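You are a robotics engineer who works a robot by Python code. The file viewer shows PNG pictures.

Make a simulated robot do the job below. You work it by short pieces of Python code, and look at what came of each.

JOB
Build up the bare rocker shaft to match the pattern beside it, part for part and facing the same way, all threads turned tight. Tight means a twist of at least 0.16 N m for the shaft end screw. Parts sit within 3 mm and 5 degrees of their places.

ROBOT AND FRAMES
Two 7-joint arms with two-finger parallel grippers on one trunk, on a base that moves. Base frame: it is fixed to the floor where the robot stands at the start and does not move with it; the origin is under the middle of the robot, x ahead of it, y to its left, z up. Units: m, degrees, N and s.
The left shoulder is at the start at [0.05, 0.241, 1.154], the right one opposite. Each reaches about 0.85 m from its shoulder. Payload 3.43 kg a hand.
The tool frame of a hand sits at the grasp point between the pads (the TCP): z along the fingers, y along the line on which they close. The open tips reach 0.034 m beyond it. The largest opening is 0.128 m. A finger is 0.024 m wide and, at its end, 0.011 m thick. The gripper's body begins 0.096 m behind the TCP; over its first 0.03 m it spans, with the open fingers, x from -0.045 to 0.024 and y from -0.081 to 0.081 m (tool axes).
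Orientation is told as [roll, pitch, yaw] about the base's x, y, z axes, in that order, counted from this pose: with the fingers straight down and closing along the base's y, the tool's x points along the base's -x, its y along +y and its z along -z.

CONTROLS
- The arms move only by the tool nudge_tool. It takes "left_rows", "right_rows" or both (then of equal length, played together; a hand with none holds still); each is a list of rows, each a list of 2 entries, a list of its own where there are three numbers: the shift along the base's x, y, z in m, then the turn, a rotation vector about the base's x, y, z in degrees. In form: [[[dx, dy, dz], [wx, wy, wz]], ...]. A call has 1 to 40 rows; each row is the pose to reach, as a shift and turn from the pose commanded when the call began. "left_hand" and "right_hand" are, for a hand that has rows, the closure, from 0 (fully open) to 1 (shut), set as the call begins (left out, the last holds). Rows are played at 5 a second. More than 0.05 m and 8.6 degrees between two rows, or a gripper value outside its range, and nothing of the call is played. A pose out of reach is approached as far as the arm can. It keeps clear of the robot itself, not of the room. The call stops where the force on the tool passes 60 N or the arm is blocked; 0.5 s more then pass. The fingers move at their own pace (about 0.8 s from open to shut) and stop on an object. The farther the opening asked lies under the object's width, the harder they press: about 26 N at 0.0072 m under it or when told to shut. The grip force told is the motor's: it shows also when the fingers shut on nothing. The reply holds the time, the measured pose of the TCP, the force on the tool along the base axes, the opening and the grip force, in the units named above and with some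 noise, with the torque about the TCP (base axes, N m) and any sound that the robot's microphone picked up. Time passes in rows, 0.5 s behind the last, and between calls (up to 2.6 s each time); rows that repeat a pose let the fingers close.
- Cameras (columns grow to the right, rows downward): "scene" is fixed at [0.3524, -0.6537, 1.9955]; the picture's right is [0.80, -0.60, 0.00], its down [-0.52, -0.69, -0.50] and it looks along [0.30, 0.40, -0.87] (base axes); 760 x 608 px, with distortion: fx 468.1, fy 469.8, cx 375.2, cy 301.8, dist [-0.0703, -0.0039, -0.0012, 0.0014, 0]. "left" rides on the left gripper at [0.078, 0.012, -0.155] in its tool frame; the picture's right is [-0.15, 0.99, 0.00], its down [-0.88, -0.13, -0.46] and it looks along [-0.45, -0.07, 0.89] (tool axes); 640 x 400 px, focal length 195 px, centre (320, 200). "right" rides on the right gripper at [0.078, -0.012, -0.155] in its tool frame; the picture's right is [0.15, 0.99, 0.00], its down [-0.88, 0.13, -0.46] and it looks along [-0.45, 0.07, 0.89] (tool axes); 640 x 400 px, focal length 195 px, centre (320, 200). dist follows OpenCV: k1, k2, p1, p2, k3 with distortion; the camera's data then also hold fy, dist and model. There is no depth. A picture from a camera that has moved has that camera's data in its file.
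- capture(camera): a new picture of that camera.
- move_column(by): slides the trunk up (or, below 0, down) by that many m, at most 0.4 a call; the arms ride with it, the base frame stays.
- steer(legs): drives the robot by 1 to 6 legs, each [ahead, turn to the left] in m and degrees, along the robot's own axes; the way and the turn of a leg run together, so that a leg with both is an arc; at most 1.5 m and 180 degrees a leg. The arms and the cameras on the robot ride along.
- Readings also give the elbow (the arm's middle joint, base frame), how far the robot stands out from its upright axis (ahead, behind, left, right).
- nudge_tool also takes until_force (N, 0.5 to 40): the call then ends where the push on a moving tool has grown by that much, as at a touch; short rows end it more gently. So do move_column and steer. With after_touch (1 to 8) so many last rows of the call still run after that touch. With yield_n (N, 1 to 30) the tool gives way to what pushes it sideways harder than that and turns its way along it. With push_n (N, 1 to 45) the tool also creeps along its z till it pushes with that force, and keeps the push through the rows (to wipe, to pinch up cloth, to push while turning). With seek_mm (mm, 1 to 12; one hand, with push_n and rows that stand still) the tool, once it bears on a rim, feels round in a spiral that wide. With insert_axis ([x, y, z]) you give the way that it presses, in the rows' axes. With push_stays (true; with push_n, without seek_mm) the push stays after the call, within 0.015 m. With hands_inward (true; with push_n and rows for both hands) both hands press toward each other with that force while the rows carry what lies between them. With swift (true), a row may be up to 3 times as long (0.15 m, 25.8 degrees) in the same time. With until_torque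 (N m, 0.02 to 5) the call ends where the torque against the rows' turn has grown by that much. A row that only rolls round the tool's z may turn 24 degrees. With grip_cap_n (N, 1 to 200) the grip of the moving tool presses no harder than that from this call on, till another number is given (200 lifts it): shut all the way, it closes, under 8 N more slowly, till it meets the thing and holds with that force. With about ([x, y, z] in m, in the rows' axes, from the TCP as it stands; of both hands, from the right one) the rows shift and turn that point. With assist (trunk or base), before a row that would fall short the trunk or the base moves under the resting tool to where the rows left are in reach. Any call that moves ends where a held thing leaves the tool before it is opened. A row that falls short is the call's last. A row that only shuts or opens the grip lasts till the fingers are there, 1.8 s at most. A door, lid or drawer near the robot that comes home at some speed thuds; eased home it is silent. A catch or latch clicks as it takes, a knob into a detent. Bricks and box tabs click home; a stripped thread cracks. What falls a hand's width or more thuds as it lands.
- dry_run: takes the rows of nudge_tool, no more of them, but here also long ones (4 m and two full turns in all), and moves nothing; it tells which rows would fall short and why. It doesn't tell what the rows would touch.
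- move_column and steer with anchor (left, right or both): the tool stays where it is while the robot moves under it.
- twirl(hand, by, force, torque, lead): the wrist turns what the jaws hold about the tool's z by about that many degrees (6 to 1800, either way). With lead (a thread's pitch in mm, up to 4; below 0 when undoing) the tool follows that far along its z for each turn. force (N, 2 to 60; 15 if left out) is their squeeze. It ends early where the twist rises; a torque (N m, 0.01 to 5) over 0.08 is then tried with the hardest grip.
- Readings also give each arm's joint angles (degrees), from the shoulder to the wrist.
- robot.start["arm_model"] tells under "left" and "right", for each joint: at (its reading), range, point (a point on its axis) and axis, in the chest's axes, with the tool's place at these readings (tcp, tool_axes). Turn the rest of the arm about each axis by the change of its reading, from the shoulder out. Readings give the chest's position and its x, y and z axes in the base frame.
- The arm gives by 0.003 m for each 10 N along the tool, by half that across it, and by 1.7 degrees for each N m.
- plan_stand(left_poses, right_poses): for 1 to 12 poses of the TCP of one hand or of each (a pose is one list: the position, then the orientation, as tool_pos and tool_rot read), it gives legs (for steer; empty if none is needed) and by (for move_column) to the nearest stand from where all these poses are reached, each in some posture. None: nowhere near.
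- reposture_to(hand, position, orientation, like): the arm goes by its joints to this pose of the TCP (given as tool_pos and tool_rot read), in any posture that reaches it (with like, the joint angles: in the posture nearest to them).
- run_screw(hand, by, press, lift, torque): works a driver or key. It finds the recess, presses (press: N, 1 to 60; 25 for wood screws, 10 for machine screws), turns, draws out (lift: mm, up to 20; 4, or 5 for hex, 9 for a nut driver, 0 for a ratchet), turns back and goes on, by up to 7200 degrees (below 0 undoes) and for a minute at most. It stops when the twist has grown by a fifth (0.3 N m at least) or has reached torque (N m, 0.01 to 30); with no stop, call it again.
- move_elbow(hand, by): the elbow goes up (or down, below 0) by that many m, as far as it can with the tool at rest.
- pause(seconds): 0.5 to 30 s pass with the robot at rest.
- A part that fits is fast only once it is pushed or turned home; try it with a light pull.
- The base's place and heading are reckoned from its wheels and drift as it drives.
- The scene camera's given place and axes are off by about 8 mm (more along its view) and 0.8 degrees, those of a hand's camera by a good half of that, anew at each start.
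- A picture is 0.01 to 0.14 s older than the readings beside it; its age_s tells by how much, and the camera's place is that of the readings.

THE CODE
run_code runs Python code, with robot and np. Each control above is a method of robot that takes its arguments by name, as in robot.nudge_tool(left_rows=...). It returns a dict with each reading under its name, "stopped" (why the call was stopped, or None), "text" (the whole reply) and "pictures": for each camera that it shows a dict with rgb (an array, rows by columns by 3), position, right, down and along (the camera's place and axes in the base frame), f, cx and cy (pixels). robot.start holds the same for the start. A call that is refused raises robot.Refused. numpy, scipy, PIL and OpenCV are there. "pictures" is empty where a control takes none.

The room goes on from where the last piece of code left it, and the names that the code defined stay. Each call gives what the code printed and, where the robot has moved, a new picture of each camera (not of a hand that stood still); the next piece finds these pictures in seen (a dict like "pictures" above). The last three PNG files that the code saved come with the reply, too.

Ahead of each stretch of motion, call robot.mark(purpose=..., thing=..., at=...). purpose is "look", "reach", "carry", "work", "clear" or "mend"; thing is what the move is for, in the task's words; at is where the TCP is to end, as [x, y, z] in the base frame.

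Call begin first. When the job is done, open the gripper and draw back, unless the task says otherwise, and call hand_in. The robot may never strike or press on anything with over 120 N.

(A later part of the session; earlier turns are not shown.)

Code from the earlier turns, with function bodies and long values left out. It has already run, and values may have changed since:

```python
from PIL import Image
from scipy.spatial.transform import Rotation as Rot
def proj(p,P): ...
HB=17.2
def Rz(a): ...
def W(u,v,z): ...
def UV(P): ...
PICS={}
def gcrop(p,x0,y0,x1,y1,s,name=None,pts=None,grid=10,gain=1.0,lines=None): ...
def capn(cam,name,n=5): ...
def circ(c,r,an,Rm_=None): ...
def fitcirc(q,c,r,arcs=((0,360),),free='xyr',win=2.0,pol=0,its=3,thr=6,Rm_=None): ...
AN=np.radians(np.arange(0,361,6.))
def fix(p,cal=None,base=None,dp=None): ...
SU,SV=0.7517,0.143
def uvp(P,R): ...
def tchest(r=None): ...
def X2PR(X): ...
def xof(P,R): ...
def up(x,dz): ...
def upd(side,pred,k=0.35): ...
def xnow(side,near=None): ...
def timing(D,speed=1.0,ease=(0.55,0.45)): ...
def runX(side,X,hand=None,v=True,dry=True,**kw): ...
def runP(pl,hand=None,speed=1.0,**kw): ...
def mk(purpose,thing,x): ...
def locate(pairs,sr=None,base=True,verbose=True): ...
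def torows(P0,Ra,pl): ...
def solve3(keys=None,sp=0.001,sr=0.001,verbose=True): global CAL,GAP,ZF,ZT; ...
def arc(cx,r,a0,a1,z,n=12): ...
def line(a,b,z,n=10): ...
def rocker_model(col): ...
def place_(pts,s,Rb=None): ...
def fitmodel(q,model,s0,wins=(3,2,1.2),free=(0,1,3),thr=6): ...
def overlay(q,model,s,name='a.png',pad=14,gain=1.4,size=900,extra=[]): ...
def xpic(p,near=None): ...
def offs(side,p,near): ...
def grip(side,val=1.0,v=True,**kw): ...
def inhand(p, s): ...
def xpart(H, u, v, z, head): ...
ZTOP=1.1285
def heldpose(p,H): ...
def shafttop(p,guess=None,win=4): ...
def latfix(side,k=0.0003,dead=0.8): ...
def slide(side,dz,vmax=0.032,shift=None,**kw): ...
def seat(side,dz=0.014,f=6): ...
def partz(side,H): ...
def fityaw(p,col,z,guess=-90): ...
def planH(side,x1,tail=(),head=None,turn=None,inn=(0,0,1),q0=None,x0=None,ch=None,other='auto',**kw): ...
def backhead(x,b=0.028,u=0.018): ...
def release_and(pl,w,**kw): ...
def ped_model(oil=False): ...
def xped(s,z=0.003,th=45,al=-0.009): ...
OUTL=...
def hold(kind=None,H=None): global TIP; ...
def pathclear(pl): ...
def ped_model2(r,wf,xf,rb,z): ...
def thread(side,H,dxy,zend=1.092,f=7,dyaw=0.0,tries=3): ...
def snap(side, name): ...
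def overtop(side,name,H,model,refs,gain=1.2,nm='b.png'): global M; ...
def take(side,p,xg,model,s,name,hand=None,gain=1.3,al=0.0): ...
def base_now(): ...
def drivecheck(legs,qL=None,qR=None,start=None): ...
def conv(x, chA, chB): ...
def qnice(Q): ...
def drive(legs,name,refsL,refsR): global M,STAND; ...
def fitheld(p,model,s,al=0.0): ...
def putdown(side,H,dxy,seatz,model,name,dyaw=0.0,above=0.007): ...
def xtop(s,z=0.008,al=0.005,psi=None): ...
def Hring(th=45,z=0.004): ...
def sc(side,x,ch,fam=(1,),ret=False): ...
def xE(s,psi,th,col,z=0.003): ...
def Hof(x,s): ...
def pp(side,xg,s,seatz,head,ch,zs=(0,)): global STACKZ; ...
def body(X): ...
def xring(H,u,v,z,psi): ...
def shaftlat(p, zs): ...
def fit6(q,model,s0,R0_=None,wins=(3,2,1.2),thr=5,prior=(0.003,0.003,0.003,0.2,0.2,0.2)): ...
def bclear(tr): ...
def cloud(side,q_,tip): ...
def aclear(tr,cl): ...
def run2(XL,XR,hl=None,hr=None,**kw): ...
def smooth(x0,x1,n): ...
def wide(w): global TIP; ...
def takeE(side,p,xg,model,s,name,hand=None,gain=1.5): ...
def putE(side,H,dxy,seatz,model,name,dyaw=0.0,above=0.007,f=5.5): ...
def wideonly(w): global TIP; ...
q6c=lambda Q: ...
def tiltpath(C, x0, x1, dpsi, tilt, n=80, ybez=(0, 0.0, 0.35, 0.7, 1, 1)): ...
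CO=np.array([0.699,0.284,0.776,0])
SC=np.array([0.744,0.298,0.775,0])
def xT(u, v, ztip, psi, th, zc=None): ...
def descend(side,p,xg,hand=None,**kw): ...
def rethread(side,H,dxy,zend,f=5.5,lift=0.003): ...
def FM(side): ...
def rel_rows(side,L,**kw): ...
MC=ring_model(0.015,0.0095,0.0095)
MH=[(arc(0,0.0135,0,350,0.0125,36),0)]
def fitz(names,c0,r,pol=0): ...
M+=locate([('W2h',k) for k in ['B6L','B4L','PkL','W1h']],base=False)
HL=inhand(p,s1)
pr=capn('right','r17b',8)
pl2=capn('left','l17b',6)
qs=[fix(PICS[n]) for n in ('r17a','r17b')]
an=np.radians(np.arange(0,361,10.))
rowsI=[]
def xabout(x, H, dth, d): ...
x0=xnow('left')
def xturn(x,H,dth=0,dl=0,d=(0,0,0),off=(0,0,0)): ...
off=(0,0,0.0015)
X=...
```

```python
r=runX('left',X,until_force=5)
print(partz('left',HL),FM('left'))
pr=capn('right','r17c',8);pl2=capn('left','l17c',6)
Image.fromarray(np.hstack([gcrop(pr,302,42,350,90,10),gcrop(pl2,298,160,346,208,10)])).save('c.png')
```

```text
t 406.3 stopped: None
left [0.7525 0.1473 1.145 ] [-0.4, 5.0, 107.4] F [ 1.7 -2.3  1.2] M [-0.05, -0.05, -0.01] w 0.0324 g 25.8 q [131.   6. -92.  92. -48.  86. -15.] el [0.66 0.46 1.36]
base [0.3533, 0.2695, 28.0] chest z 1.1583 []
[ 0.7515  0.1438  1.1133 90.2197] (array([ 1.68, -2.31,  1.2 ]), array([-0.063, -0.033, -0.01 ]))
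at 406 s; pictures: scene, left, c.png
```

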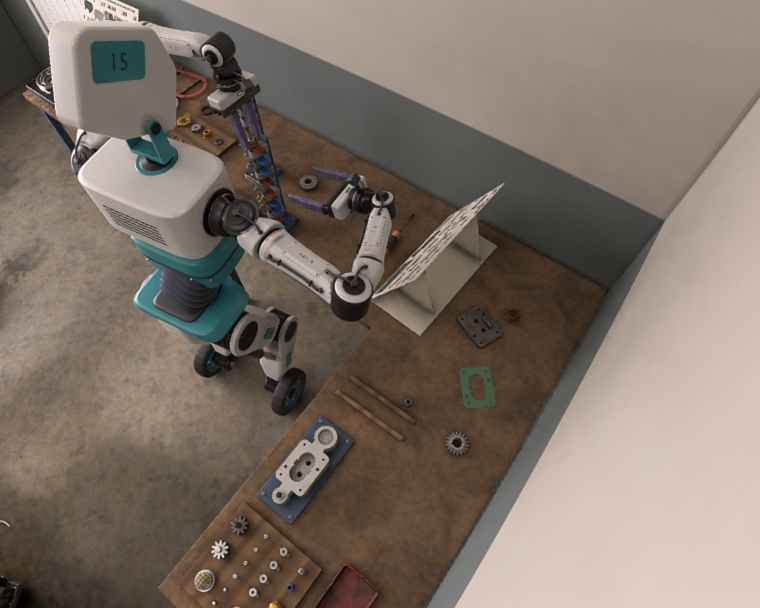

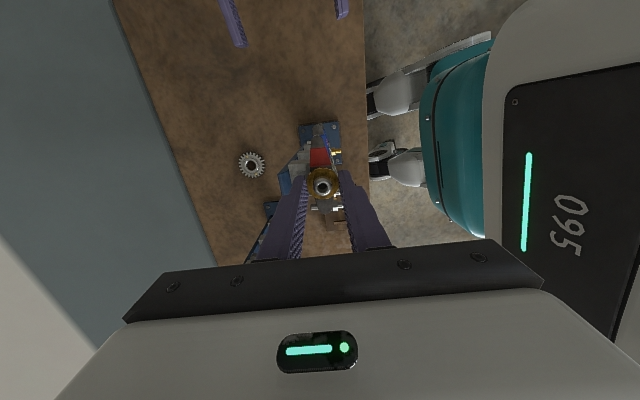

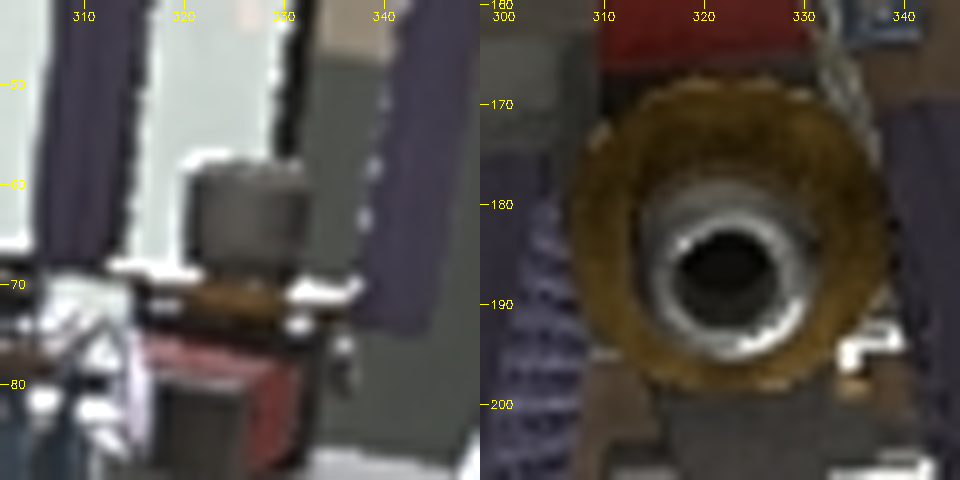

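```python
print(CO,SC)
print([ (np.round(np.linalg.norm(m[0][0,:2]),4),m[0][0,2],m[1]) for m in MC],[ (np.round(np.linalg.norm(m[0][0,:2]),4),m[0][0,2],m[1]) for m in MH])
```

```text
[0.6997 0.2853 0.7763 0.    ] [0.745  0.298  0.7763 0.    ]
[(np.float64(0.0095), np.float64(0.0092), 0), (np.float64(0.015), np.float64(0.0095), 0)] [(np.float64(0.0135), np.float64(0.0125), 0)]
at 406 s; pictures: none, as the robot has not moved
```

```python
ch=tchest()
hold(); 
for psi in (-90,-105,-120,-135,-150):
    for th in (0,4,8,12):
        xg=xT(CO[0],CO[1],0.7785,psi,th,0.782)
        H=Hof(xg,CO)
        wideonly(0.042)
        P_,R_=X2PR(xg[None]); 
        print(psi,th,'grip',round(sc('left',xg,ch),2),'hover',round(sc('left',up(xg,0.05),ch),2),'top',[round(sc('left',xring(H,SU,SV,1.135,p_),ch),2) for p_ in (-90,-105,-120,-135)],np.round(H[0],4))
hold()
```

```text
-90 0 grip 0.28 hover 0.28 top [np.float64(1.25), np.float64(1.25), np.float64(1.25), np.float64(1.25)] [0.     0.     0.0362]
-90 4 grip 0.59 hover 0.59 top [np.float64(1.48), np.float64(1.45), np.float64(1.4), np.float64(1.35)] [-0.0004 -0.      0.037 ]
-90 8 grip 1.04 hover 0.83 top [np.float64(1.72), np.float64(1.66), np.float64(1.56), np.float64(1.45)] [-0.0008 -0.      0.0378]
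-90 12 grip 0.99 hover 0.77 top [np.float64(1.95), np.float64(1.86), np.float64(1.72), np.float64(1.54)] [-0.0012 -0.      0.0385]
-105 0 grip 1.2 hover 1.0 top [np.float64(1.25), np.float64(1.25), np.float64(1.25), np.float64(1.25)] [0.     0.     0.0362]
-105 4 grip 1.17 hover 0.97 top [np.float64(1.48), np.float64(1.45), np.float64(1.4), np.float64(1.35)] [-0.0004 -0.      0.037 ]
-105 8 grip 1.17 hover 0.96 top [np.float64(1.72), np.float64(1.66), np.float64(1.56), np.float64(1.45)] [-0.0008  0.      0.0378]
-105 12 grip 1.18 hover 0.97 top [np.float64(1.95), np.float64(1.86), np.float64(1.72), np.float64(1.54)] [-0.0012  0.      0.0385]
-120 0 grip 1.2 hover 1.0 top [np.float64(1.25), np.float64(1.25), np.float64(1.25), np.float64(1.25)] [0.     0.     0.0362]
-120 4 grip 1.24 hover 1.04 top [np.float64(1.48), np.float64(1.45), np.float64(1.4), np.float64(1.35)] [-0.0004 -0.      0.037 ]
-120 8 grip 1.3 hover 1.1 top [np.float64(1.72), np.float64(1.66), np.float64(1.56), np.float64(1.45)] [-0.0008  0.      0.0378]
-120 12 grip 1.38 hover 1.18 top [np.float64(1.95), np.float64(1.86), np.float64(1.72), np.float64(1.54)] [-0.0012  0.      0.0385]
-135 0 grip 1.12 hover 1.0 top [np.float64(1.25), np.float64(1.25), np.float64(1.25), np.float64(1.25)] [0.     0.     0.0362]
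-135 4 grip 1.3 hover 1.1 top [np.float64(1.48), np.float64(1.45), np.float64(1.4), np.float64(1.35)] [-0.0004  0.      0.037 ]
-135 8 grip 1.42 hover 1.23 top [np.float64(1.72), np.float64(1.66), np.float64(1.56), np.float64(1.45)] [-0.0008 -0.      0.0378]
-135 12 grip 1.57 hover 1.37 top [np.float64(1.95), np.float64(1.86), np.float64(1.72), np.float64(1.54)] [-0.0012 -0.      0.0385]
-150 0 grip 0.81 hover 0.81 top [np.float64(1.25), np.float64(1.25), np.float64(1.25), np.float64(1.25)] [0.     0.     0.0362]
-150 4 grip 0.98 hover 0.98 top [np.float64(1.48), np.float64(1.45), np.float64(1.4), np.float64(1.35)] [-0.0004 -0.      0.037 ]
-150 8 grip 1.17 hover 1.17 top [np.float64(1.72), np.float64(1.66), np.float64(1.56), np.float64(1.45)] [-0.0008  0.      0.0378]
-150 12 grip 1.35 hover 1.35 top [np.float64(1.95), np.float64(1.86), np.float64(1.72), np.float64(1.54)] [-0.0012  0.      0.0385]
at 406 s; pictures: none, as the robot has not moved
```

```python
STACKZ=1.116
hold(); wide(0.042)
xg=xT(CO[0],CO[1],0.7785,-125,4,0.782); xh=up(xg,0.05)
pl=planH('left',xh,tail=[xg],head=(0,0,0.035))
print(pl['ok'],np.round(pl['q']),len(timing(pl['D'])))
print(np.round(timing(pl['D']),3)); print(pathclear(pl))
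```

```text
OK  cost 6.6 rows 10 len 0.45 err 0.0000 mg 14 arm 0.065 hand 0.044 tip -0.000 body 0.043 rate 9 [ 100.   29. -113.  128.  -91.   67.  -38.] [  94.   27. -118.  125. -100.   64.  -37.]
True [ 100.   29. -113.  128.  -91.   67.  -38.] 12
[[   0.752    0.147    1.17   -90.022    5.019   -0.307]
 [   0.75     0.174    1.198  -92.331    7.025   -0.415]
 [   0.748    0.218    1.201  -95.171    8.559   -0.932]
 [   0.744    0.257    1.182  -98.988    7.502   -1.776]
 [   0.738    0.278    1.144 -103.187    4.834   -2.448]
 [   0.732    0.286    1.101 -107.054    2.521   -2.702]
 [   0.726    0.289    1.058 -110.651    1.068   -2.618]
 [   0.72     0.289    1.014 -114.094    0.496   -2.271]
 [   0.714    0.288    0.97  -117.437    0.783   -1.711]
 [   0.708    0.287    0.927 -120.695    1.867   -0.984]
 [   0.702    0.287    0.883 -123.791    3.504   -0.209]
 [   0.701    0.287    0.863 -125.       4.       0.   ]]
[21 46 59 66 73 80 79 76 73 71 70 70]
at 406 s; pictures: none, as the robot has not moved
```

```python
mk('reach','steel collar',xg)
r=release_and(pl,0.042)
p=capn('left','COh',6); pr=capn('right','r17d',8)
M+=locate([('COh',k) for k in ('W2h','B6L','B4L','PkL','W1h')],base=False)
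q=fix(p); s,e,n=fitmodel(q,MC,CO,wins=(3,2,1.5,1.2),free=(0,1)); print(s,e,n)
a=overlay(q,MC,s,None,pad=45,size=800,gain=1.2)
Image.fromarray(a).save('a.png')
gcrop(pr,295,40,355,100,12,'c.png')
```

```text
t 410.0 stopped: None
left [0.7    0.288  0.8656] [0.6, 4.1, 72.9] F [0.3 0.1 0.4] M [0.02, -0.04, -0.01] w 0.0424 g 0.1 q [ 101.   29. -113.  128.  -90.   68.  -38.] el [0.68 0.58 1.2 ]
base [0.3533, 0.2696, 28.0] chest z 1.1572 []
  q-pred [ 1. -0.  0. -0.  1.  0.  0.]
{('COh', 'W2h'): (8, 0.08), ('COh', 'B6L'): (6, 0.09), ('COh', 'B4L'): (23, 0.17), ('COh', 'PkL'): (17, 0.35), ('COh', 'W1h'): (30, 0.17)}
COh [ 0.  -0.6 -0.9 -0.6  0.8  1.4]
BASE [ 0.0059  0.0023 -0.3092]
[0.6997 0.2852 0.7763 0.    ] 0.1 71
at 410 s; pictures: scene, left, a.png, c.png
```

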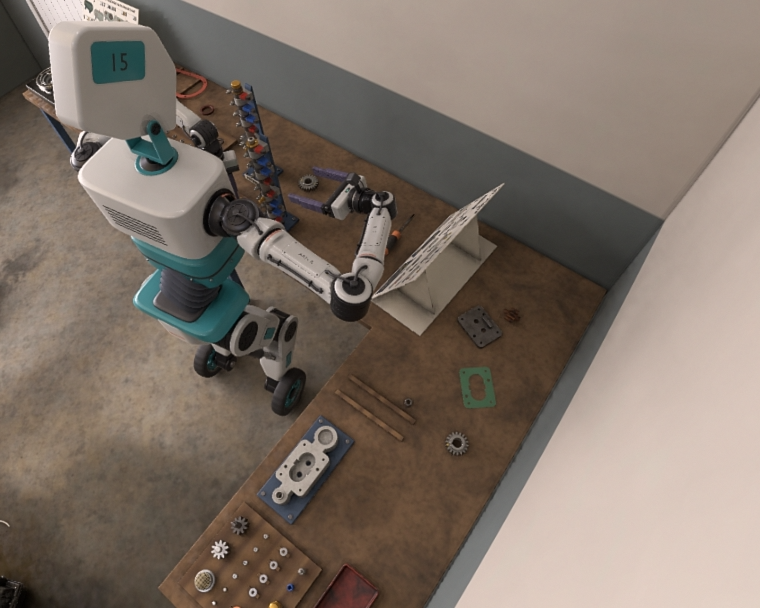

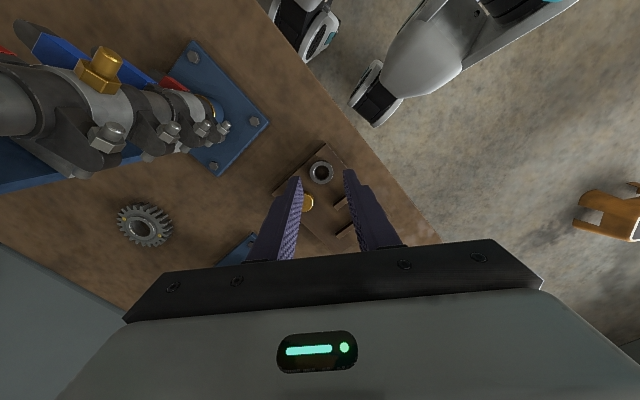

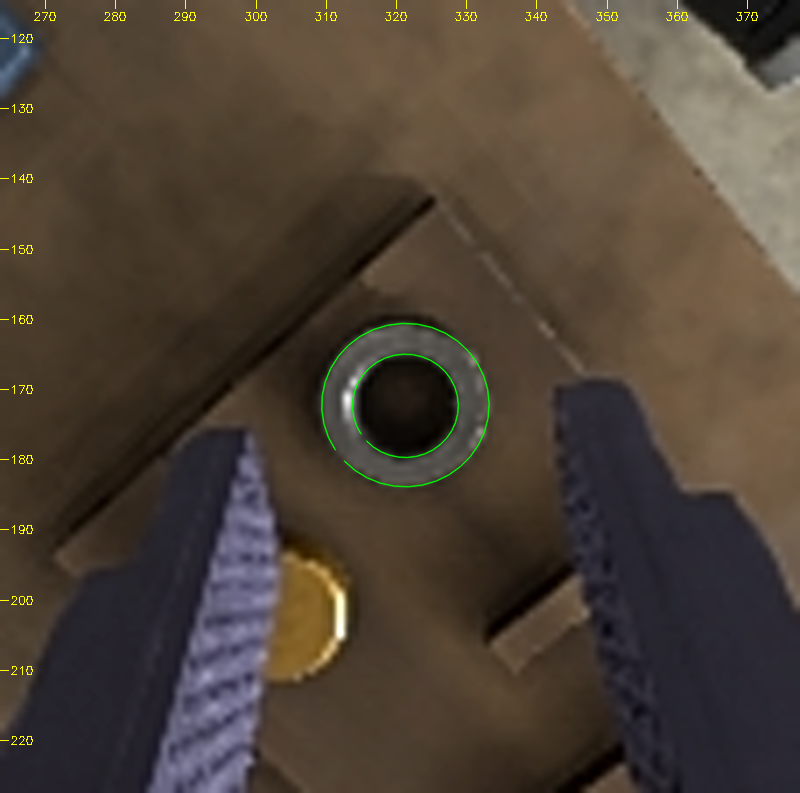

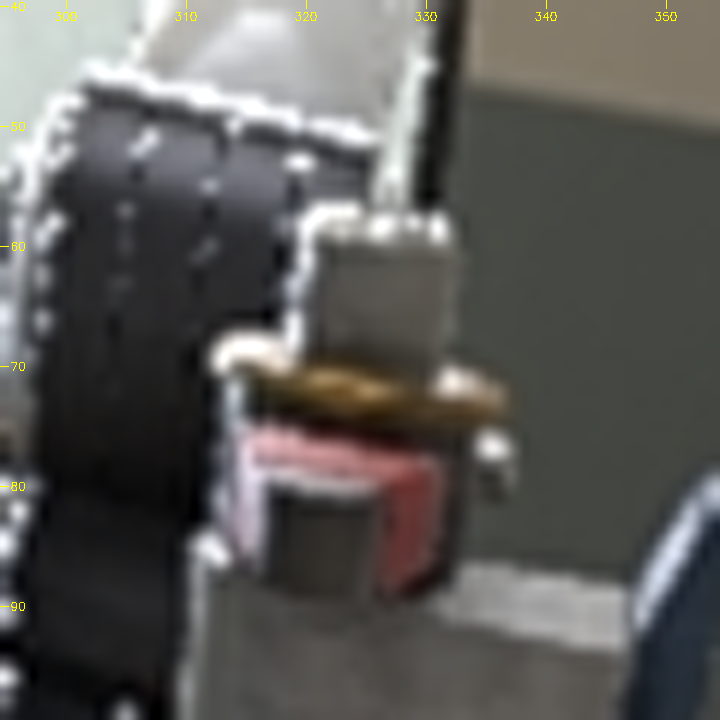

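```python
sC=s.copy()
xg=xT(sC[0],sC[1],0.7782,-125,4,0.782)
d=offs('left',p,xg[3]); print(d)
descend('left',p,xg,v=True); grip('left')
p2=snap('left','COg'); g=sC.copy(); g[:2]+=d[:2]
s1,e,n=fitmodel(fix(p2),MC,g,wins=(3,2,1.5,1.2),free=(0,1)); overlay(fix(p2),MC,s1,gain=1.5)
HL=inhand(p2,s1); print('held',s1,e,n,HL[0],Hof(xg,sC)[0]); print(OUTL.keys())
```

```text
[ 0.0007  0.0003 -0.0005 -0.1724  0.012  -0.1142]
t 411.3 stopped: None
left [0.7026 0.2892 0.811 ] [0.0, 4.2, 72.5] F [-0.6 -0.  -1.1] M [0.0, 0.03, 0.04] w 0.0423 g 0.1 q [  94.   27. -118.  125. -100.   64.  -38.] el [0.69 0.58 1.17]
base [0.3533, 0.2695, 28.0] chest z 1.1572 []
t 412.3 stopped: None
left [0.7028 0.2893 0.811 ] [0.0, 4.2, 72.5] F [ 0.8  0.3 -1. ] M [-0.02, 0.0, -0.02] w 0.0285 g 26.0 q [  94.   28. -118.  125. -100.   64.  -38.] el [0.69 0.58 1.17]
base [0.3533, 0.2695, 28.0] chest z 1.1571 []
held [0.6997 0.2857 0.7763 0.    ] 0.22 71 [0.0011 0.0004 0.0352] [-0.0004  0.      0.0367]
dict_keys(['ped', 'rocker', 'ring'])
at 412 s; pictures: scene, left, a.png
```

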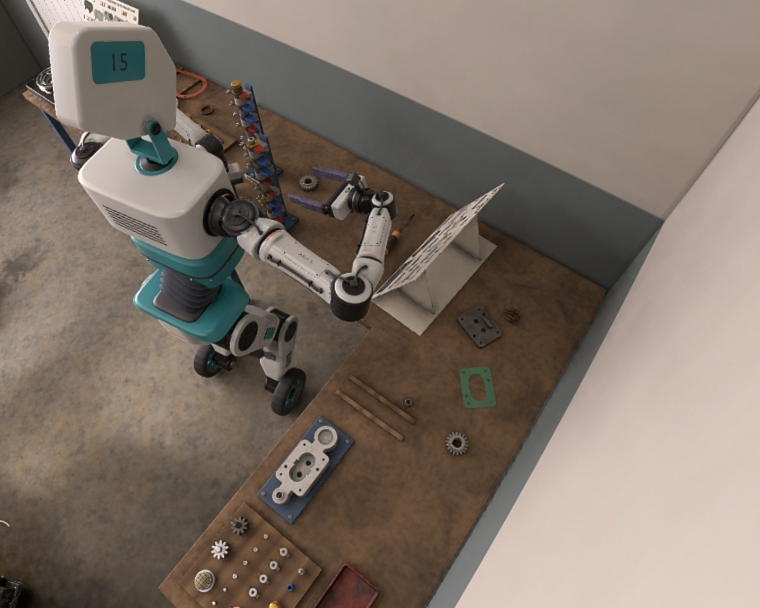

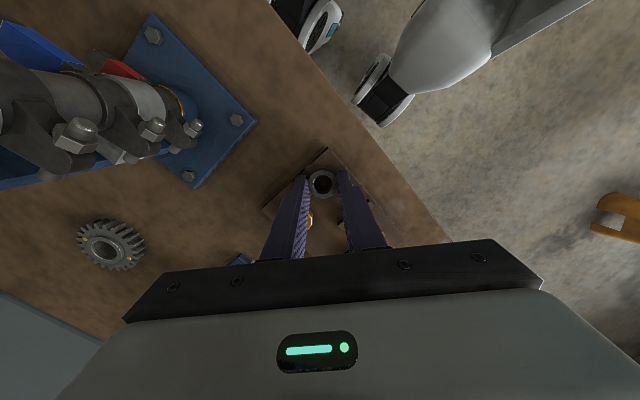

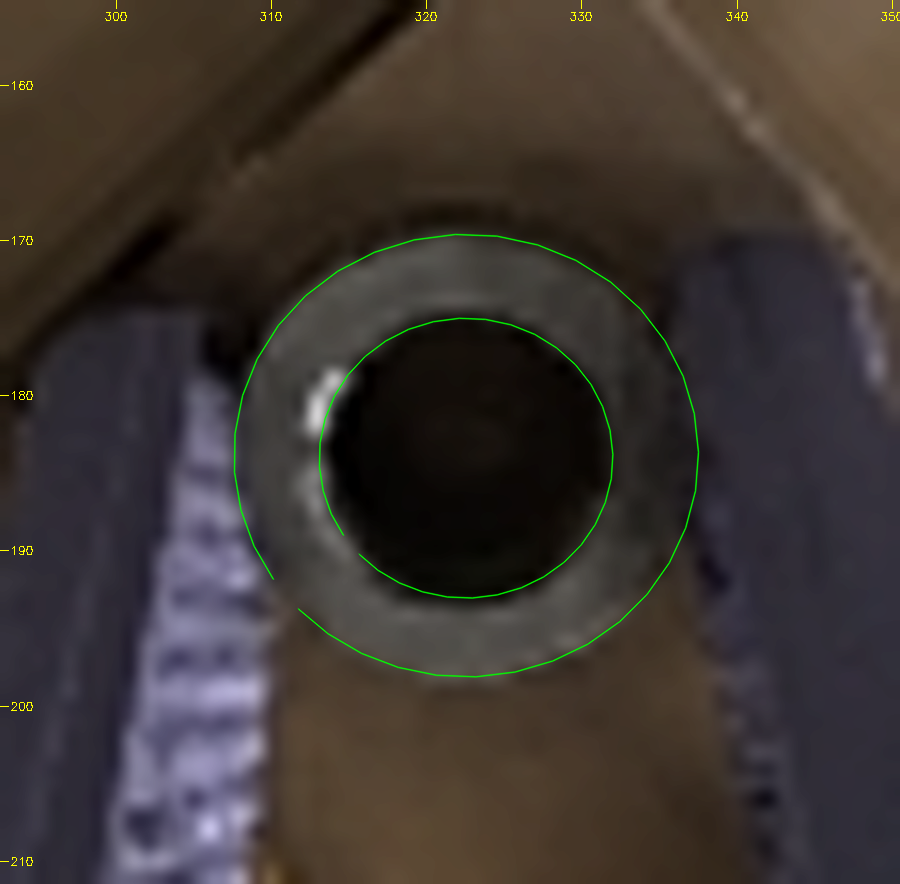

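```python
hold('ring',HL)
xt=xring(HL,0.7517,0.1432,1.1335,-90); xs=xring(HL,0.7517,0.1432,1.116,-90)
pl=planH('left',xt,tail=[xs],head=(0,0,0.03))
print(pl['ok'],np.round(pl['q']),len(timing(pl['D'])))
print(np.round(timing(pl['D']),3)); print(pathclear(pl))
```

```text
OK  cost 6.8 rows 10 len 0.46 err 0.0000 mg 15 arm 0.070 hand 0.044 tip -0.000 body 0.035 rate 9 [132.   5. -90.  87. -47.  91. -16.] [131.   5. -91.  90. -48.  88. -15.]
True [132.   5. -90.  87. -47.  91. -16.] 12
[[   0.702    0.288    0.836 -125.103    4.09    -0.072]
 [   0.705    0.291    0.88  -122.475    3.916   -0.066]
 [   0.71     0.294    0.924 -119.329    3.411   -0.171]
 [   0.715    0.296    0.968 -116.089    2.619   -0.412]
 [   0.719    0.297    1.013 -112.745    1.549   -0.795]
 [   0.723    0.295    1.057 -109.267    0.208   -1.326]
 [   0.727    0.289    1.101 -105.6     -1.357   -2.   ]
 [   0.73     0.274    1.142 -101.71    -2.856   -2.718]
 [   0.734    0.243    1.174  -97.888   -3.22    -3.025]
 [   0.74     0.201    1.187  -94.691   -1.274   -2.333]
 [   0.749    0.158    1.183  -91.612    2.688   -0.689]
 [   0.752    0.147    1.169  -90.       4.09    -0.081]]
[41 85 93 96 97 97 92 77 52 35 19  5]
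at 412 s; pictures: none, as the robot has not moved
```

```python
mk('carry','steel collar',xs)
r=runP(pl)
p,s0,s1=overtop('left','COt',HL,MC,['W2t','B2t','BLt','RLt','B3t'],gain=1.5)
print('shaft',shafttop(p,win=3), partz('left',HL))
pr=capn('right','r18a',8)
q=fix(p)
Image.fromarray(np.hstack([gcrop(pr,302,36,350,84,10),gcrop(p,298,160,346,208,10,gain=1.5)])).save('c.png')
```

```text
t 415.2 stopped: None
left [0.7503 0.1471 1.1684] [-0.2, 4.0, 107.4] F [ 1.1 -0.  -0.2] M [-0.01, 0.01, 0.02] w 0.0285 g 26.0 q [132.   5. -90.  88. -48.  91. -15.] el [0.66 0.45 1.37]
base [0.3533, 0.2696, 28.0] chest z 1.1574 []
  q-pred [-0.  0.  1.  1. -0.  0.  1.]
{('COt', 'W2t'): (238, 0.09), ('COt', 'B2t'): (105, 0.17), ('COt', 'BLt'): (66, 0.15), ('COt', 'RLt'): (71, 0.17), ('COt', 'B3t'): (185, 0.14)}
COt [-1.5  0.3  0.6 -1.4  0.7  2.3]
BASE [ 0.0059  0.0023 -0.3092]
part [ 0.7481  0.1449  1.1328 35.1386] refit [ 0.7486  0.1456  1.1328 35.8174] 0.35 62
shaft (array([0.7499, 0.1452, 1.1285]), np.float64(0.0056), 0.14, 68) [ 0.7511  0.1435  1.1332 35.0595]
at 415 s; pictures: scene, left, b.png, c.png
```

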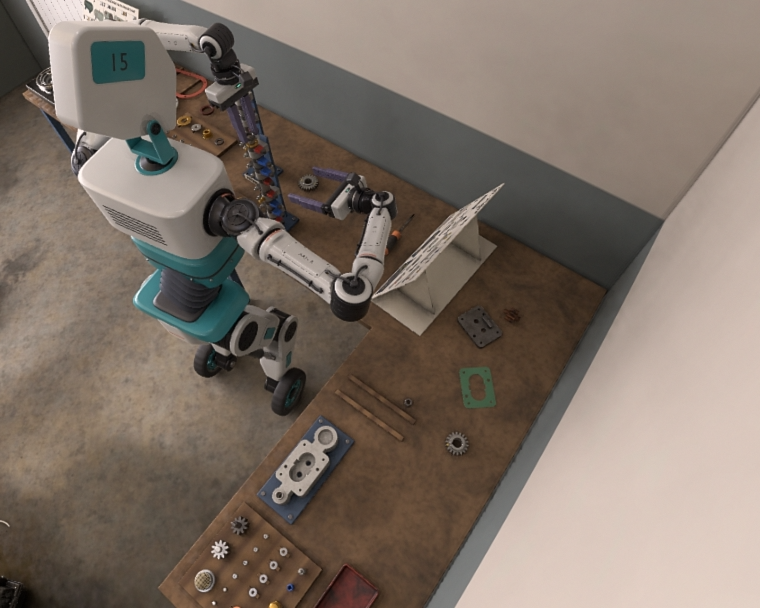

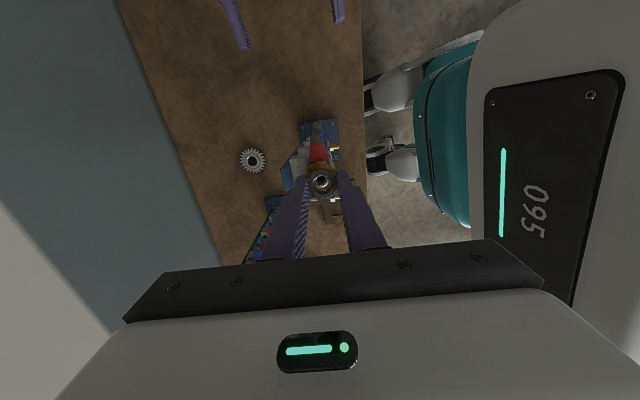

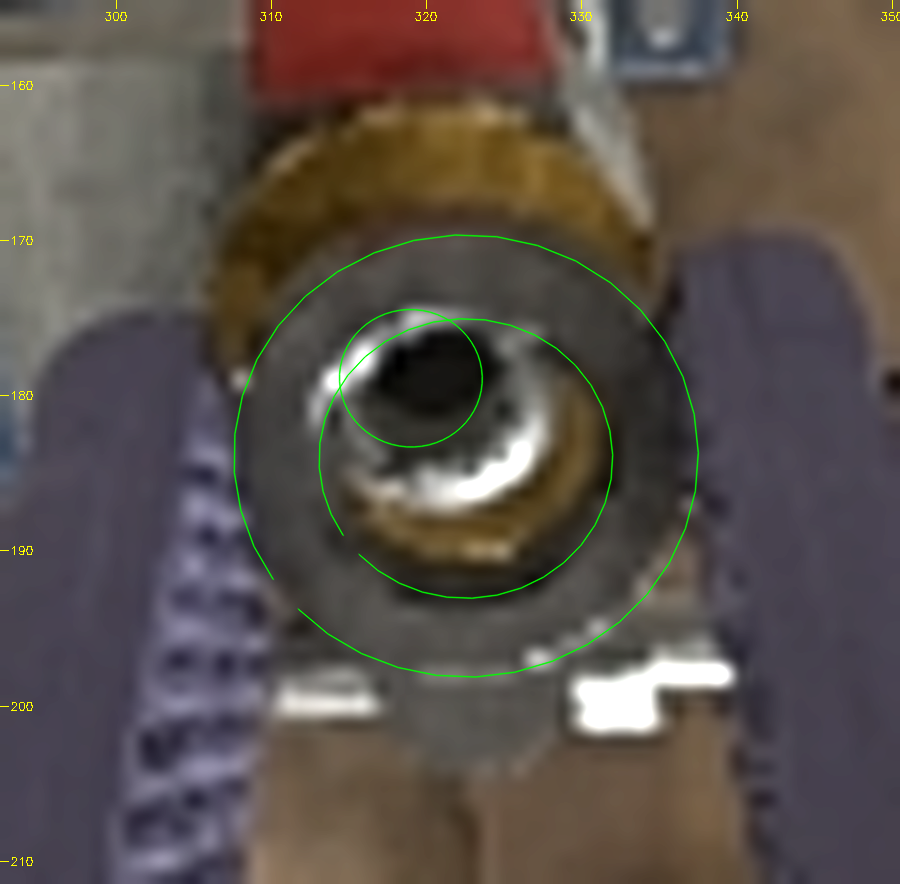

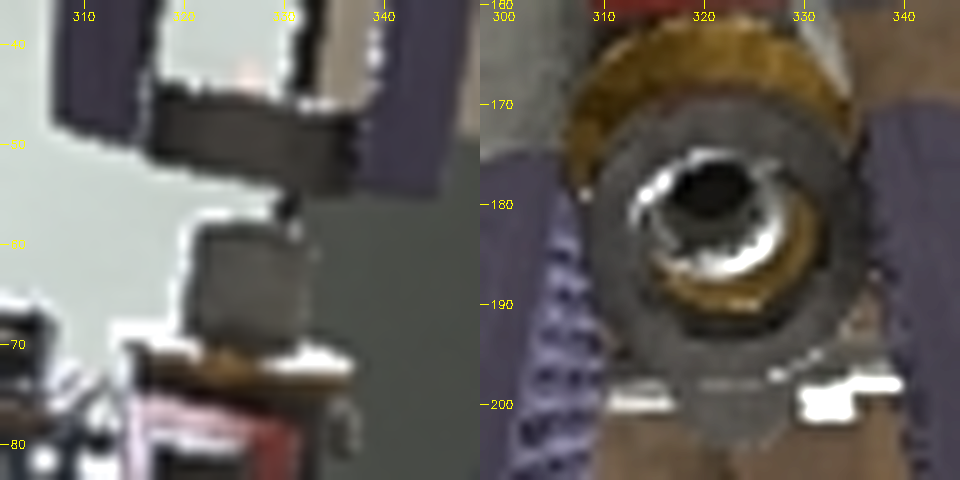

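```python
p=PICS['COt'];q=fix(p)
print(np.round(heldpose(p,HL)[0],4))
# collar top
ct=W(*s0[:3])+[0,0,0.0095]
for rr,w in ((0.015,1.5),(0.0095,1.2)):
    o=fitcirc(q,ct,rr,free='xyr',win=w); print('collar',rr,np.round(UV(o[0]),4),np.round(o[1:],4))
# shaft flat outer edge
res=[]
for arcs in (((20,200),),((0,360),),((60,250),)):
    o=fitcirc(q,W(0.7495,0.1455,ZTOP),0.0072,arcs=arcs,free='xyr',win=1.5,pol=-1); print('tip',arcs,np.round(UV(o[0]),4),np.round(o[1:],4)); res.append(o)
o=fitcirc(q,W(0.7495,0.1455,1.116),0.017,arcs=((190,350),),free='xy',win=2,pol=0); print('washer',np.round(UV(o[0]),4),np.round(o[1:],4))
L=[proj(q,circ(W(0.7483,0.1453,1.1423),r_,AN)) for r_ in (0.015,0.0095)]+[proj(q,circ(W(0.7495,0.1455,ZTOP),r_,AN)) for r_ in (0.0049,0.0072)]+[proj(q,circ(W(0.7495,0.1455,1.116),0.017,AN))]
Image.fromarray(np.hstack([gcrop(p,302,158,342,202,14,lines=L,gain=1.3),gcrop(p,302,158,342,202,14,gain=1.3)])).save('c.png')
qr=fix(pr)
L=[proj(qr,circ(W(SU,SV,z),r_,AN)) for r_,z in ((0.009,1.1265),(0.009,1.116),(0.015,1.133),(0.015,1.1425))]
Image.fromarray(np.hstack([gcrop(pr,310,38,344,76,16,lines=L,gain=1.3),gcrop(pr,310,38,344,76,16,gain=1.3)])).save('b.png')
```

```text
[ 0.7481  0.1449  1.1328 35.1386]
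collar 0.015 [0.7487 0.1444 1.1423] [ 0.0149  0.2528 64.    ]
collar 0.0095 [0.7487 0.1456 1.1423] [ 0.0096  0.2357 65.    ]
tip ((20, 200),) [0.7507 0.1442 1.1285] [ 0.0085  0.1127 34.    ]
tip ((0, 360),) [0.7499 0.1454 1.1285] [ 0.0072  0.1501 68.    ]
tip ((60, 250),) [0.7507 0.1441 1.1285] [ 0.0085  0.1074 34.    ]
washer [0.7506 0.1438 1.116 ] [ 0.017   0.2396 29.    ]
at 415 s; pictures: c.png, b.png
```

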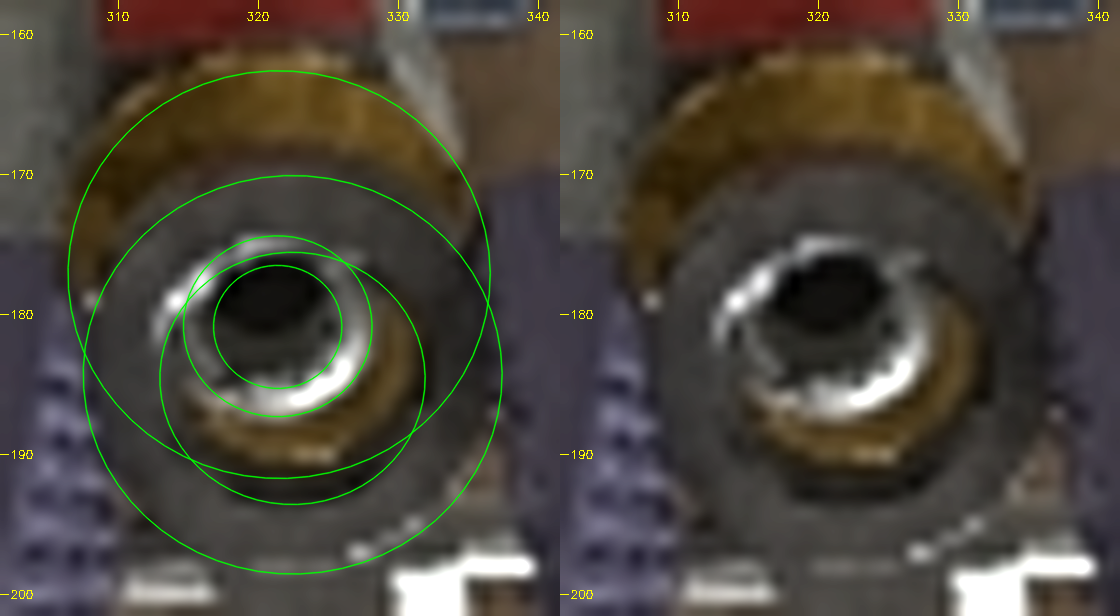

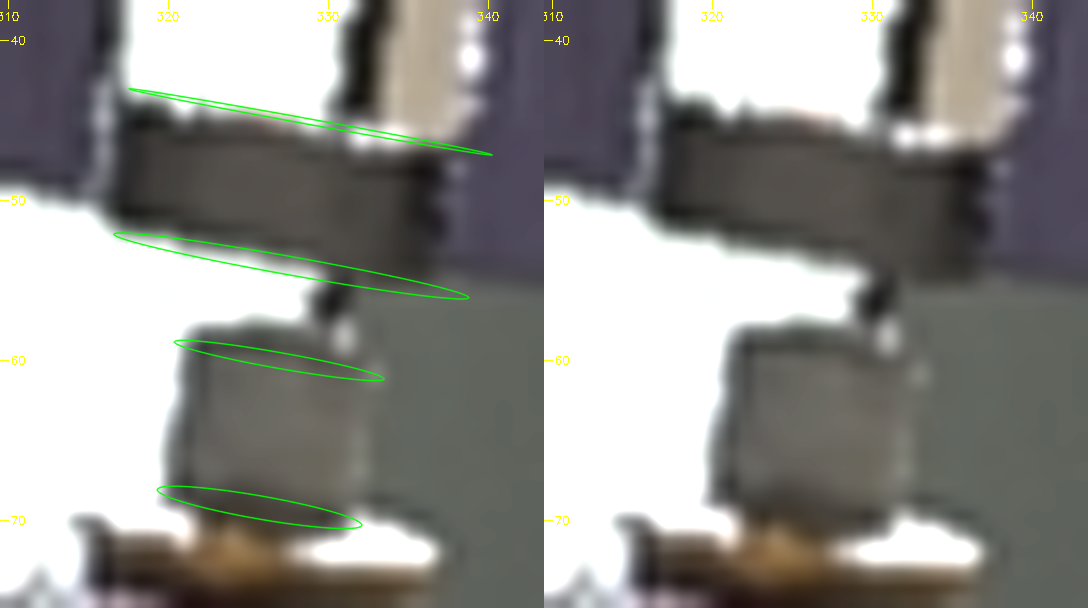

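```python
sh=[0.0015,-0.0008]
r=rel_rows('left',[sh+[-z] for z in (0.002,0.005,0.008,0.012,0.015,0.0175)],until_force=6)
print(partz('left',HL),FM('left'))
pr=capn('right','r18b',8);p=capn('left','l18b',6)
Image.fromarray(np.hstack([gcrop(pr,302,36,350,84,10),gcrop(p,298,160,346,208,10,gain=1.3)])).save('c.png')
```

```text
t 416.8 stopped: stopped in row 5 (left hand): the force on the tool changed by as much as was asked; the commanded pose now lies on the row's line, as far along as the tool got
left [0.7514 0.1462 1.1593] [0.0, 3.8, 107.4] F [-2.2  1.7 -0.6] M [0.05, 0.07, -0.02] w 0.0285 g 26.3 q [132.   4. -91.  88. -48.  90. -16.] el [0.66 0.45 1.36]
base [0.3533, 0.2696, 28.0] chest z 1.1583 []
[ 0.7509  0.1427  1.1244 34.9576] (array([-2.18,  1.74, -0.6 ]), array([ 0.069,  0.052, -0.02 ]))
at 417 s; pictures: scene, left, c.png
```

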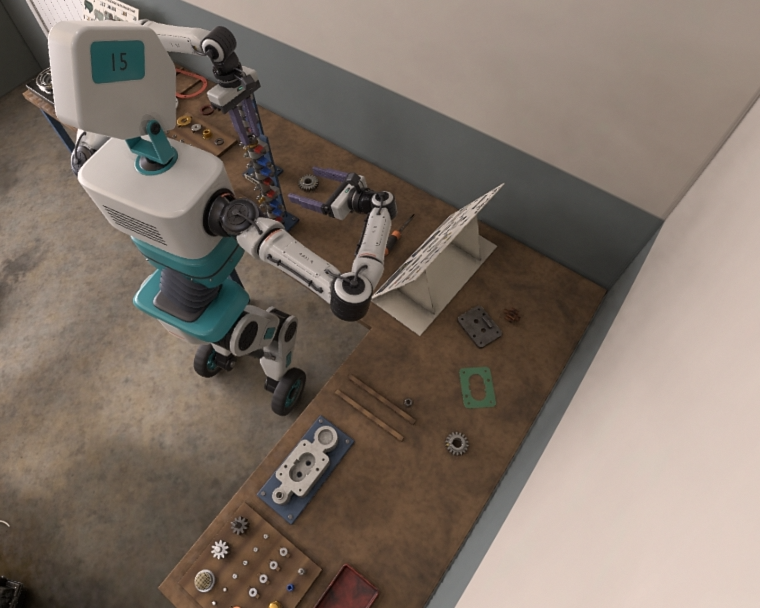

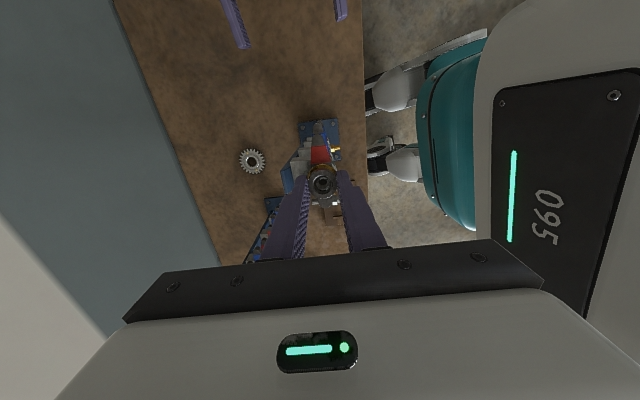

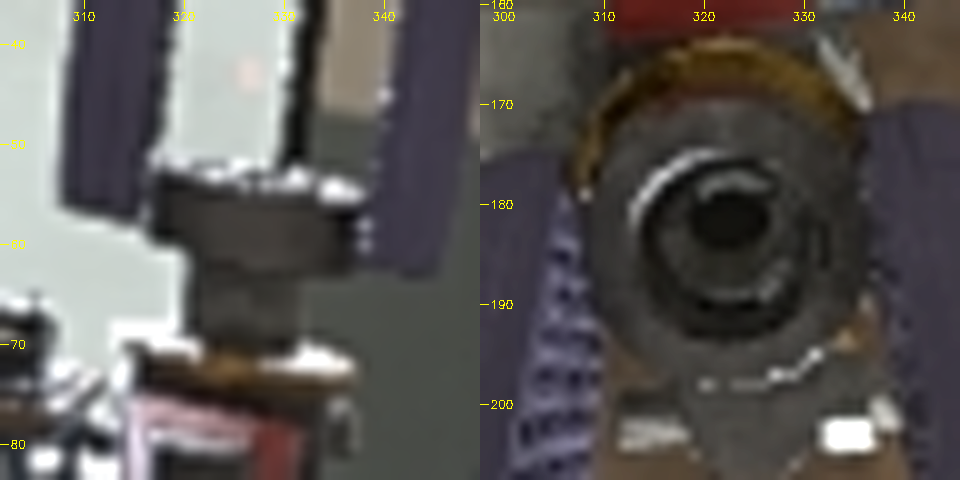

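```python
sh=list(latfix('left',0.0004,0.5)[:2]); print(sh)
r=rel_rows('left',[sh+[-z] for z in (0.001,0.003,0.005,0.007,0.0088)],until_force=6)
print(partz('left',HL),FM('left'))
pr=capn('right','r18c',8);p=capn('left','l18c',6)
Image.fromarray(np.hstack([gcrop(pr,302,36,350,84,10),gcrop(p,298,160,346,208,10,gain=1.3)])).save('c.png')
```

```text
[np.float64(-0.0007150515012394255), np.float64(0.0005697305729073631)]
t 418.1 stopped: None
left [0.7521 0.1466 1.1538] [-0.1, 3.8, 107.4] F [-1.9  2.3  0.9] M [0.05, 0.11, -0.03] w 0.0285 g 26.4 q [131.   4. -91.  89. -48.  89. -15.] el [0.66 0.45 1.36]
base [0.3533, 0.2695, 28.0] chest z 1.1584 []
[ 0.7507  0.1432  1.1165 34.9459] (array([-1.9 ,  2.28,  0.9 ]), array([ 0.081,  0.09 , -0.03 ]))
at 418 s; pictures: scene, left, c.png
```

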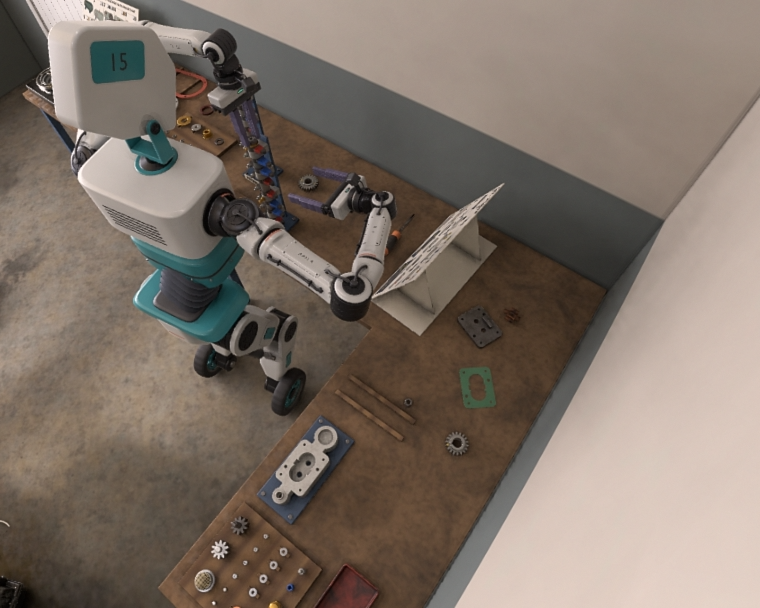

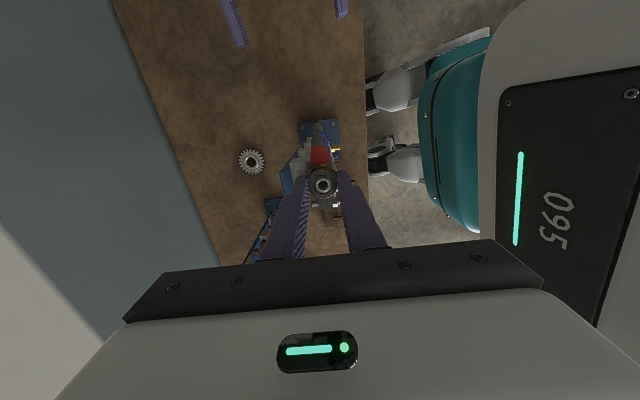

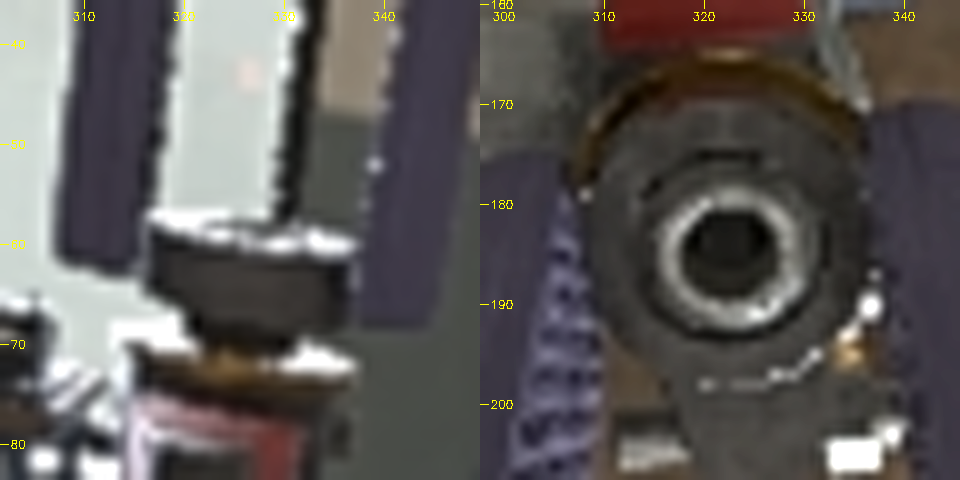

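```python
upd('left',None)
sh=list(latfix('left',0.0003,0.5)[:2]); print(sh,partz('left',HL))
r=rel_rows('left',[sh+[-z] for z in (0.0005,0.002,0.0035,0.005)],until_force=6)
upd('left',None)
print(partz('left',HL),FM('left'))
pr=capn('right','r18d',8);p=capn('left','l18d',6)
Image.fromarray(np.hstack([gcrop(pr,302,36,350,84,10),gcrop(p,298,160,346,208,10,gain=1.3)])).save('c.png')
```

```text
[np.float64(-0.0004746786475619404), np.float64(0.0005682828381316489)] [ 0.7516  0.143   1.1182 34.9241]
t 419.7 stopped: stopped in row 4 (left hand): the force on the tool changed by as much as was asked; the commanded pose now lies on the row's line, as far along as the tool got
left [0.7537 0.1459 1.1511] [-0.1, 3.9, 107.4] F [0.1 0.5 0. ] M [-0.01, -0.03, 0.0] w 0.0285 g 26.2 q [131.   5. -91.  90. -48.  88. -15.] el [0.66 0.45 1.36]
base [0.3533, 0.2695, 28.0] chest z 1.1583 ['heard: snap']
[ 0.7523  0.1428  1.1157 35.0224] (array([0.06, 0.51, 0.  ]), array([-0.019, -0.026,  0.   ]))
at 420 s; pictures: scene, c.png
```

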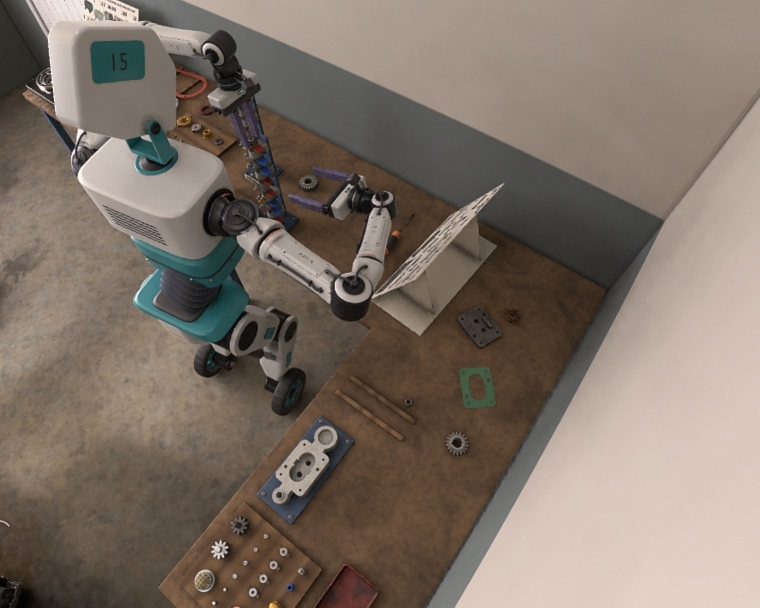

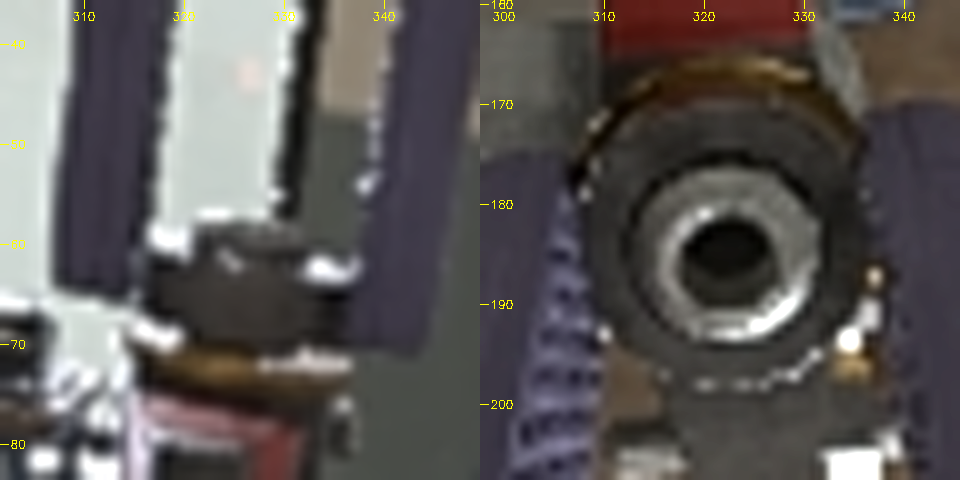

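```python
STACKZ=1.125
ch=tchest(); hold()
for psi in (-90,-100,-110,-120,-135,-150,-165,-180):
    xg=xT(SC[0],SC[1],0.7782,psi,0,0.782); H=Hof(xg,SC)
    print(psi,'grip',round(sc('left',xg,ch),2),'hover',round(sc('left',up(xg,0.05),ch),2),np.round(H[0],4))
for psi in range(-240,91,30):
    v_,q_=sc('left',xring(H,SU,SV,1.14,psi),ch,ret=True); print(psi,round(v_,2),None if q_ is None else np.round(q_))
print(robot.start['arm_model']['left'].keys()); 
print([j['range'] for j in robot.start['arm_model']['left']['joints']] if 'joints' in robot.start['arm_model']['left'] else robot.start['arm_model']['left'])
```

```text
-90 grip 0.52 hover 0.52 [0.     0.     0.0359]
-100 grip 0.51 hover 0.51 [0.     0.     0.0359]
-110 grip 0.63 hover 0.63 [0.     0.     0.0359]
-120 grip 0.89 hover 0.89 [0.     0.     0.0359]
-135 grip 1.19 hover 1.19 [0.     0.     0.0359]
-150 grip 1.31 hover 1.31 [0.     0.     0.0359]
-165 grip 1.22 hover 1.22 [0.     0.     0.0359]
-180 grip 1.36 hover 1.36 [0.     0.     0.0359]
-240 0.77 [ 125.   -0.  -80.   83.  -56.  102. -160.]
-210 1.23 [ 140.    0.  -98.   83.  -39.   90. -141.]
-180 1.23 [ 140.    0.  -98.   83.  -39.   90. -111.]
-150 1.23 [140.   0. -98.  83. -39.  90. -81.]
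-120 1.23 [140.   0. -98.  83. -39.  90. -51.]
-90 1.23 [140.   0. -98.  83. -39.  90. -21.]
-60 1.23 [140.   0. -98.  83. -39.  90.   9.]
-30 1.23 [140.   0. -98.  83. -39.  90.  39.]
0 1.23 [140.   0. -98.  83. -39.  90.  69.]
30 1.23 [140.   0. -98.  83. -39.  90.  99.]
60 1.23 [140.   0. -98.  83. -39.  90. 129.]
90 1.19 [ 148.   -2. -107.   83.  -30.   86.  152.]
dict_keys(['at', 'range', 'point', 'axis', 'slides', 'tcp', 'tool_axes'])
{'at': [17.91, 131.22, 43.43, 115.98, -19.39, 111.61, -127.58], 'range': [[-66.0, 170.0], [-23.0, 147.0], [-147.0, 147.0], [2.0, 144.0], [-164.0, 164.0], [-115.0, 115.0], [-172.0, 172.0]], 'point': [[0.05, 0.1768, 0.0], [0.05, 0.2412, 0.0], [0.0312, 0.3111, 0.0583], [-0.0022, 0.4653, 0.2087], [0.0533, 0.4041, 0.2616], [0.169, 0.2539, 0.3368], [0.169, 0.2538, 0.2818]], 'axis': [[0.0, -1.0, 0.0], [0.9516, 0.0, 0.3075], [0.2026, -0.7522, -0.627], [0.8221, 0.4785, -0.3085], [-0.5671, 0.7366, -0.3685], [0.7924, 0.61, 0.0001], [-0.0001, 0.0001, 1.0]], 'slides': [False, False, False, False, False, False, False], 'tcp': [0.169, 0.2538, 0.1008], 'tool_axes': [[-1.0, -0.0002, -0.0001], [-0.0002, 1.0, -0.0001], [0.0001, -0.0001, -1.0]]}
at 420 s; pictures: none, as the robot has not moved
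```

```python
hold(); wide(0.040)
xg=xT(SC[0],SC[1],0.7782,-135,0,0.782); xh=up(xg,0.05)
pl=planH('left',xh,tail=[xg],head=(0,0,0.032))
print(pl['ok'],np.round(pl['q']),len(timing(pl['D'])))
print(np.round(timing(pl['D']),3)); print(pathclear(pl))
```

```text
OK  cost 8.2 rows 10 len 0.47 err 0.0000 mg 15 arm 0.061 hand 0.030 tip -0.001 body 0.038 rate 11 [ 100.   27. -112.  121.  -91.   70.  -53.] [  94.   25. -117.  118.  -98.   66.  -52.]
True [ 100.   27. -112.  121.  -91.   70.  -53.] 13
[[   0.753    0.146    1.174  -90.069    3.963   -0.135]
 [   0.758    0.169    1.204  -93.541    5.448   -0.378]
 [   0.761    0.21     1.211  -97.714    7.38    -1.031]
 [   0.755    0.248    1.196 -101.424    7.78    -1.907]
 [   0.743    0.271    1.164 -104.306    6.543   -2.636]
 [   0.731    0.282    1.125 -106.794    4.683   -3.064]
 [   0.722    0.288    1.085 -109.378    2.768   -3.217]
 [   0.716    0.289    1.043 -112.362    1.059   -3.121]
 [   0.714    0.29     1.002 -115.968   -0.274   -2.782]
 [   0.717    0.29     0.96  -120.386   -1.064   -2.195]
 [   0.725    0.292    0.919 -125.77    -1.14    -1.362]
 [   0.739    0.296    0.88  -132.146   -0.377   -0.345]
 [   0.745    0.298    0.862 -135.       0.       0.   ]]
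[18 48 59 61 66 76 81 79 76 73 71 72 72]
at 420 s; pictures: none, as the robot has not moved
```

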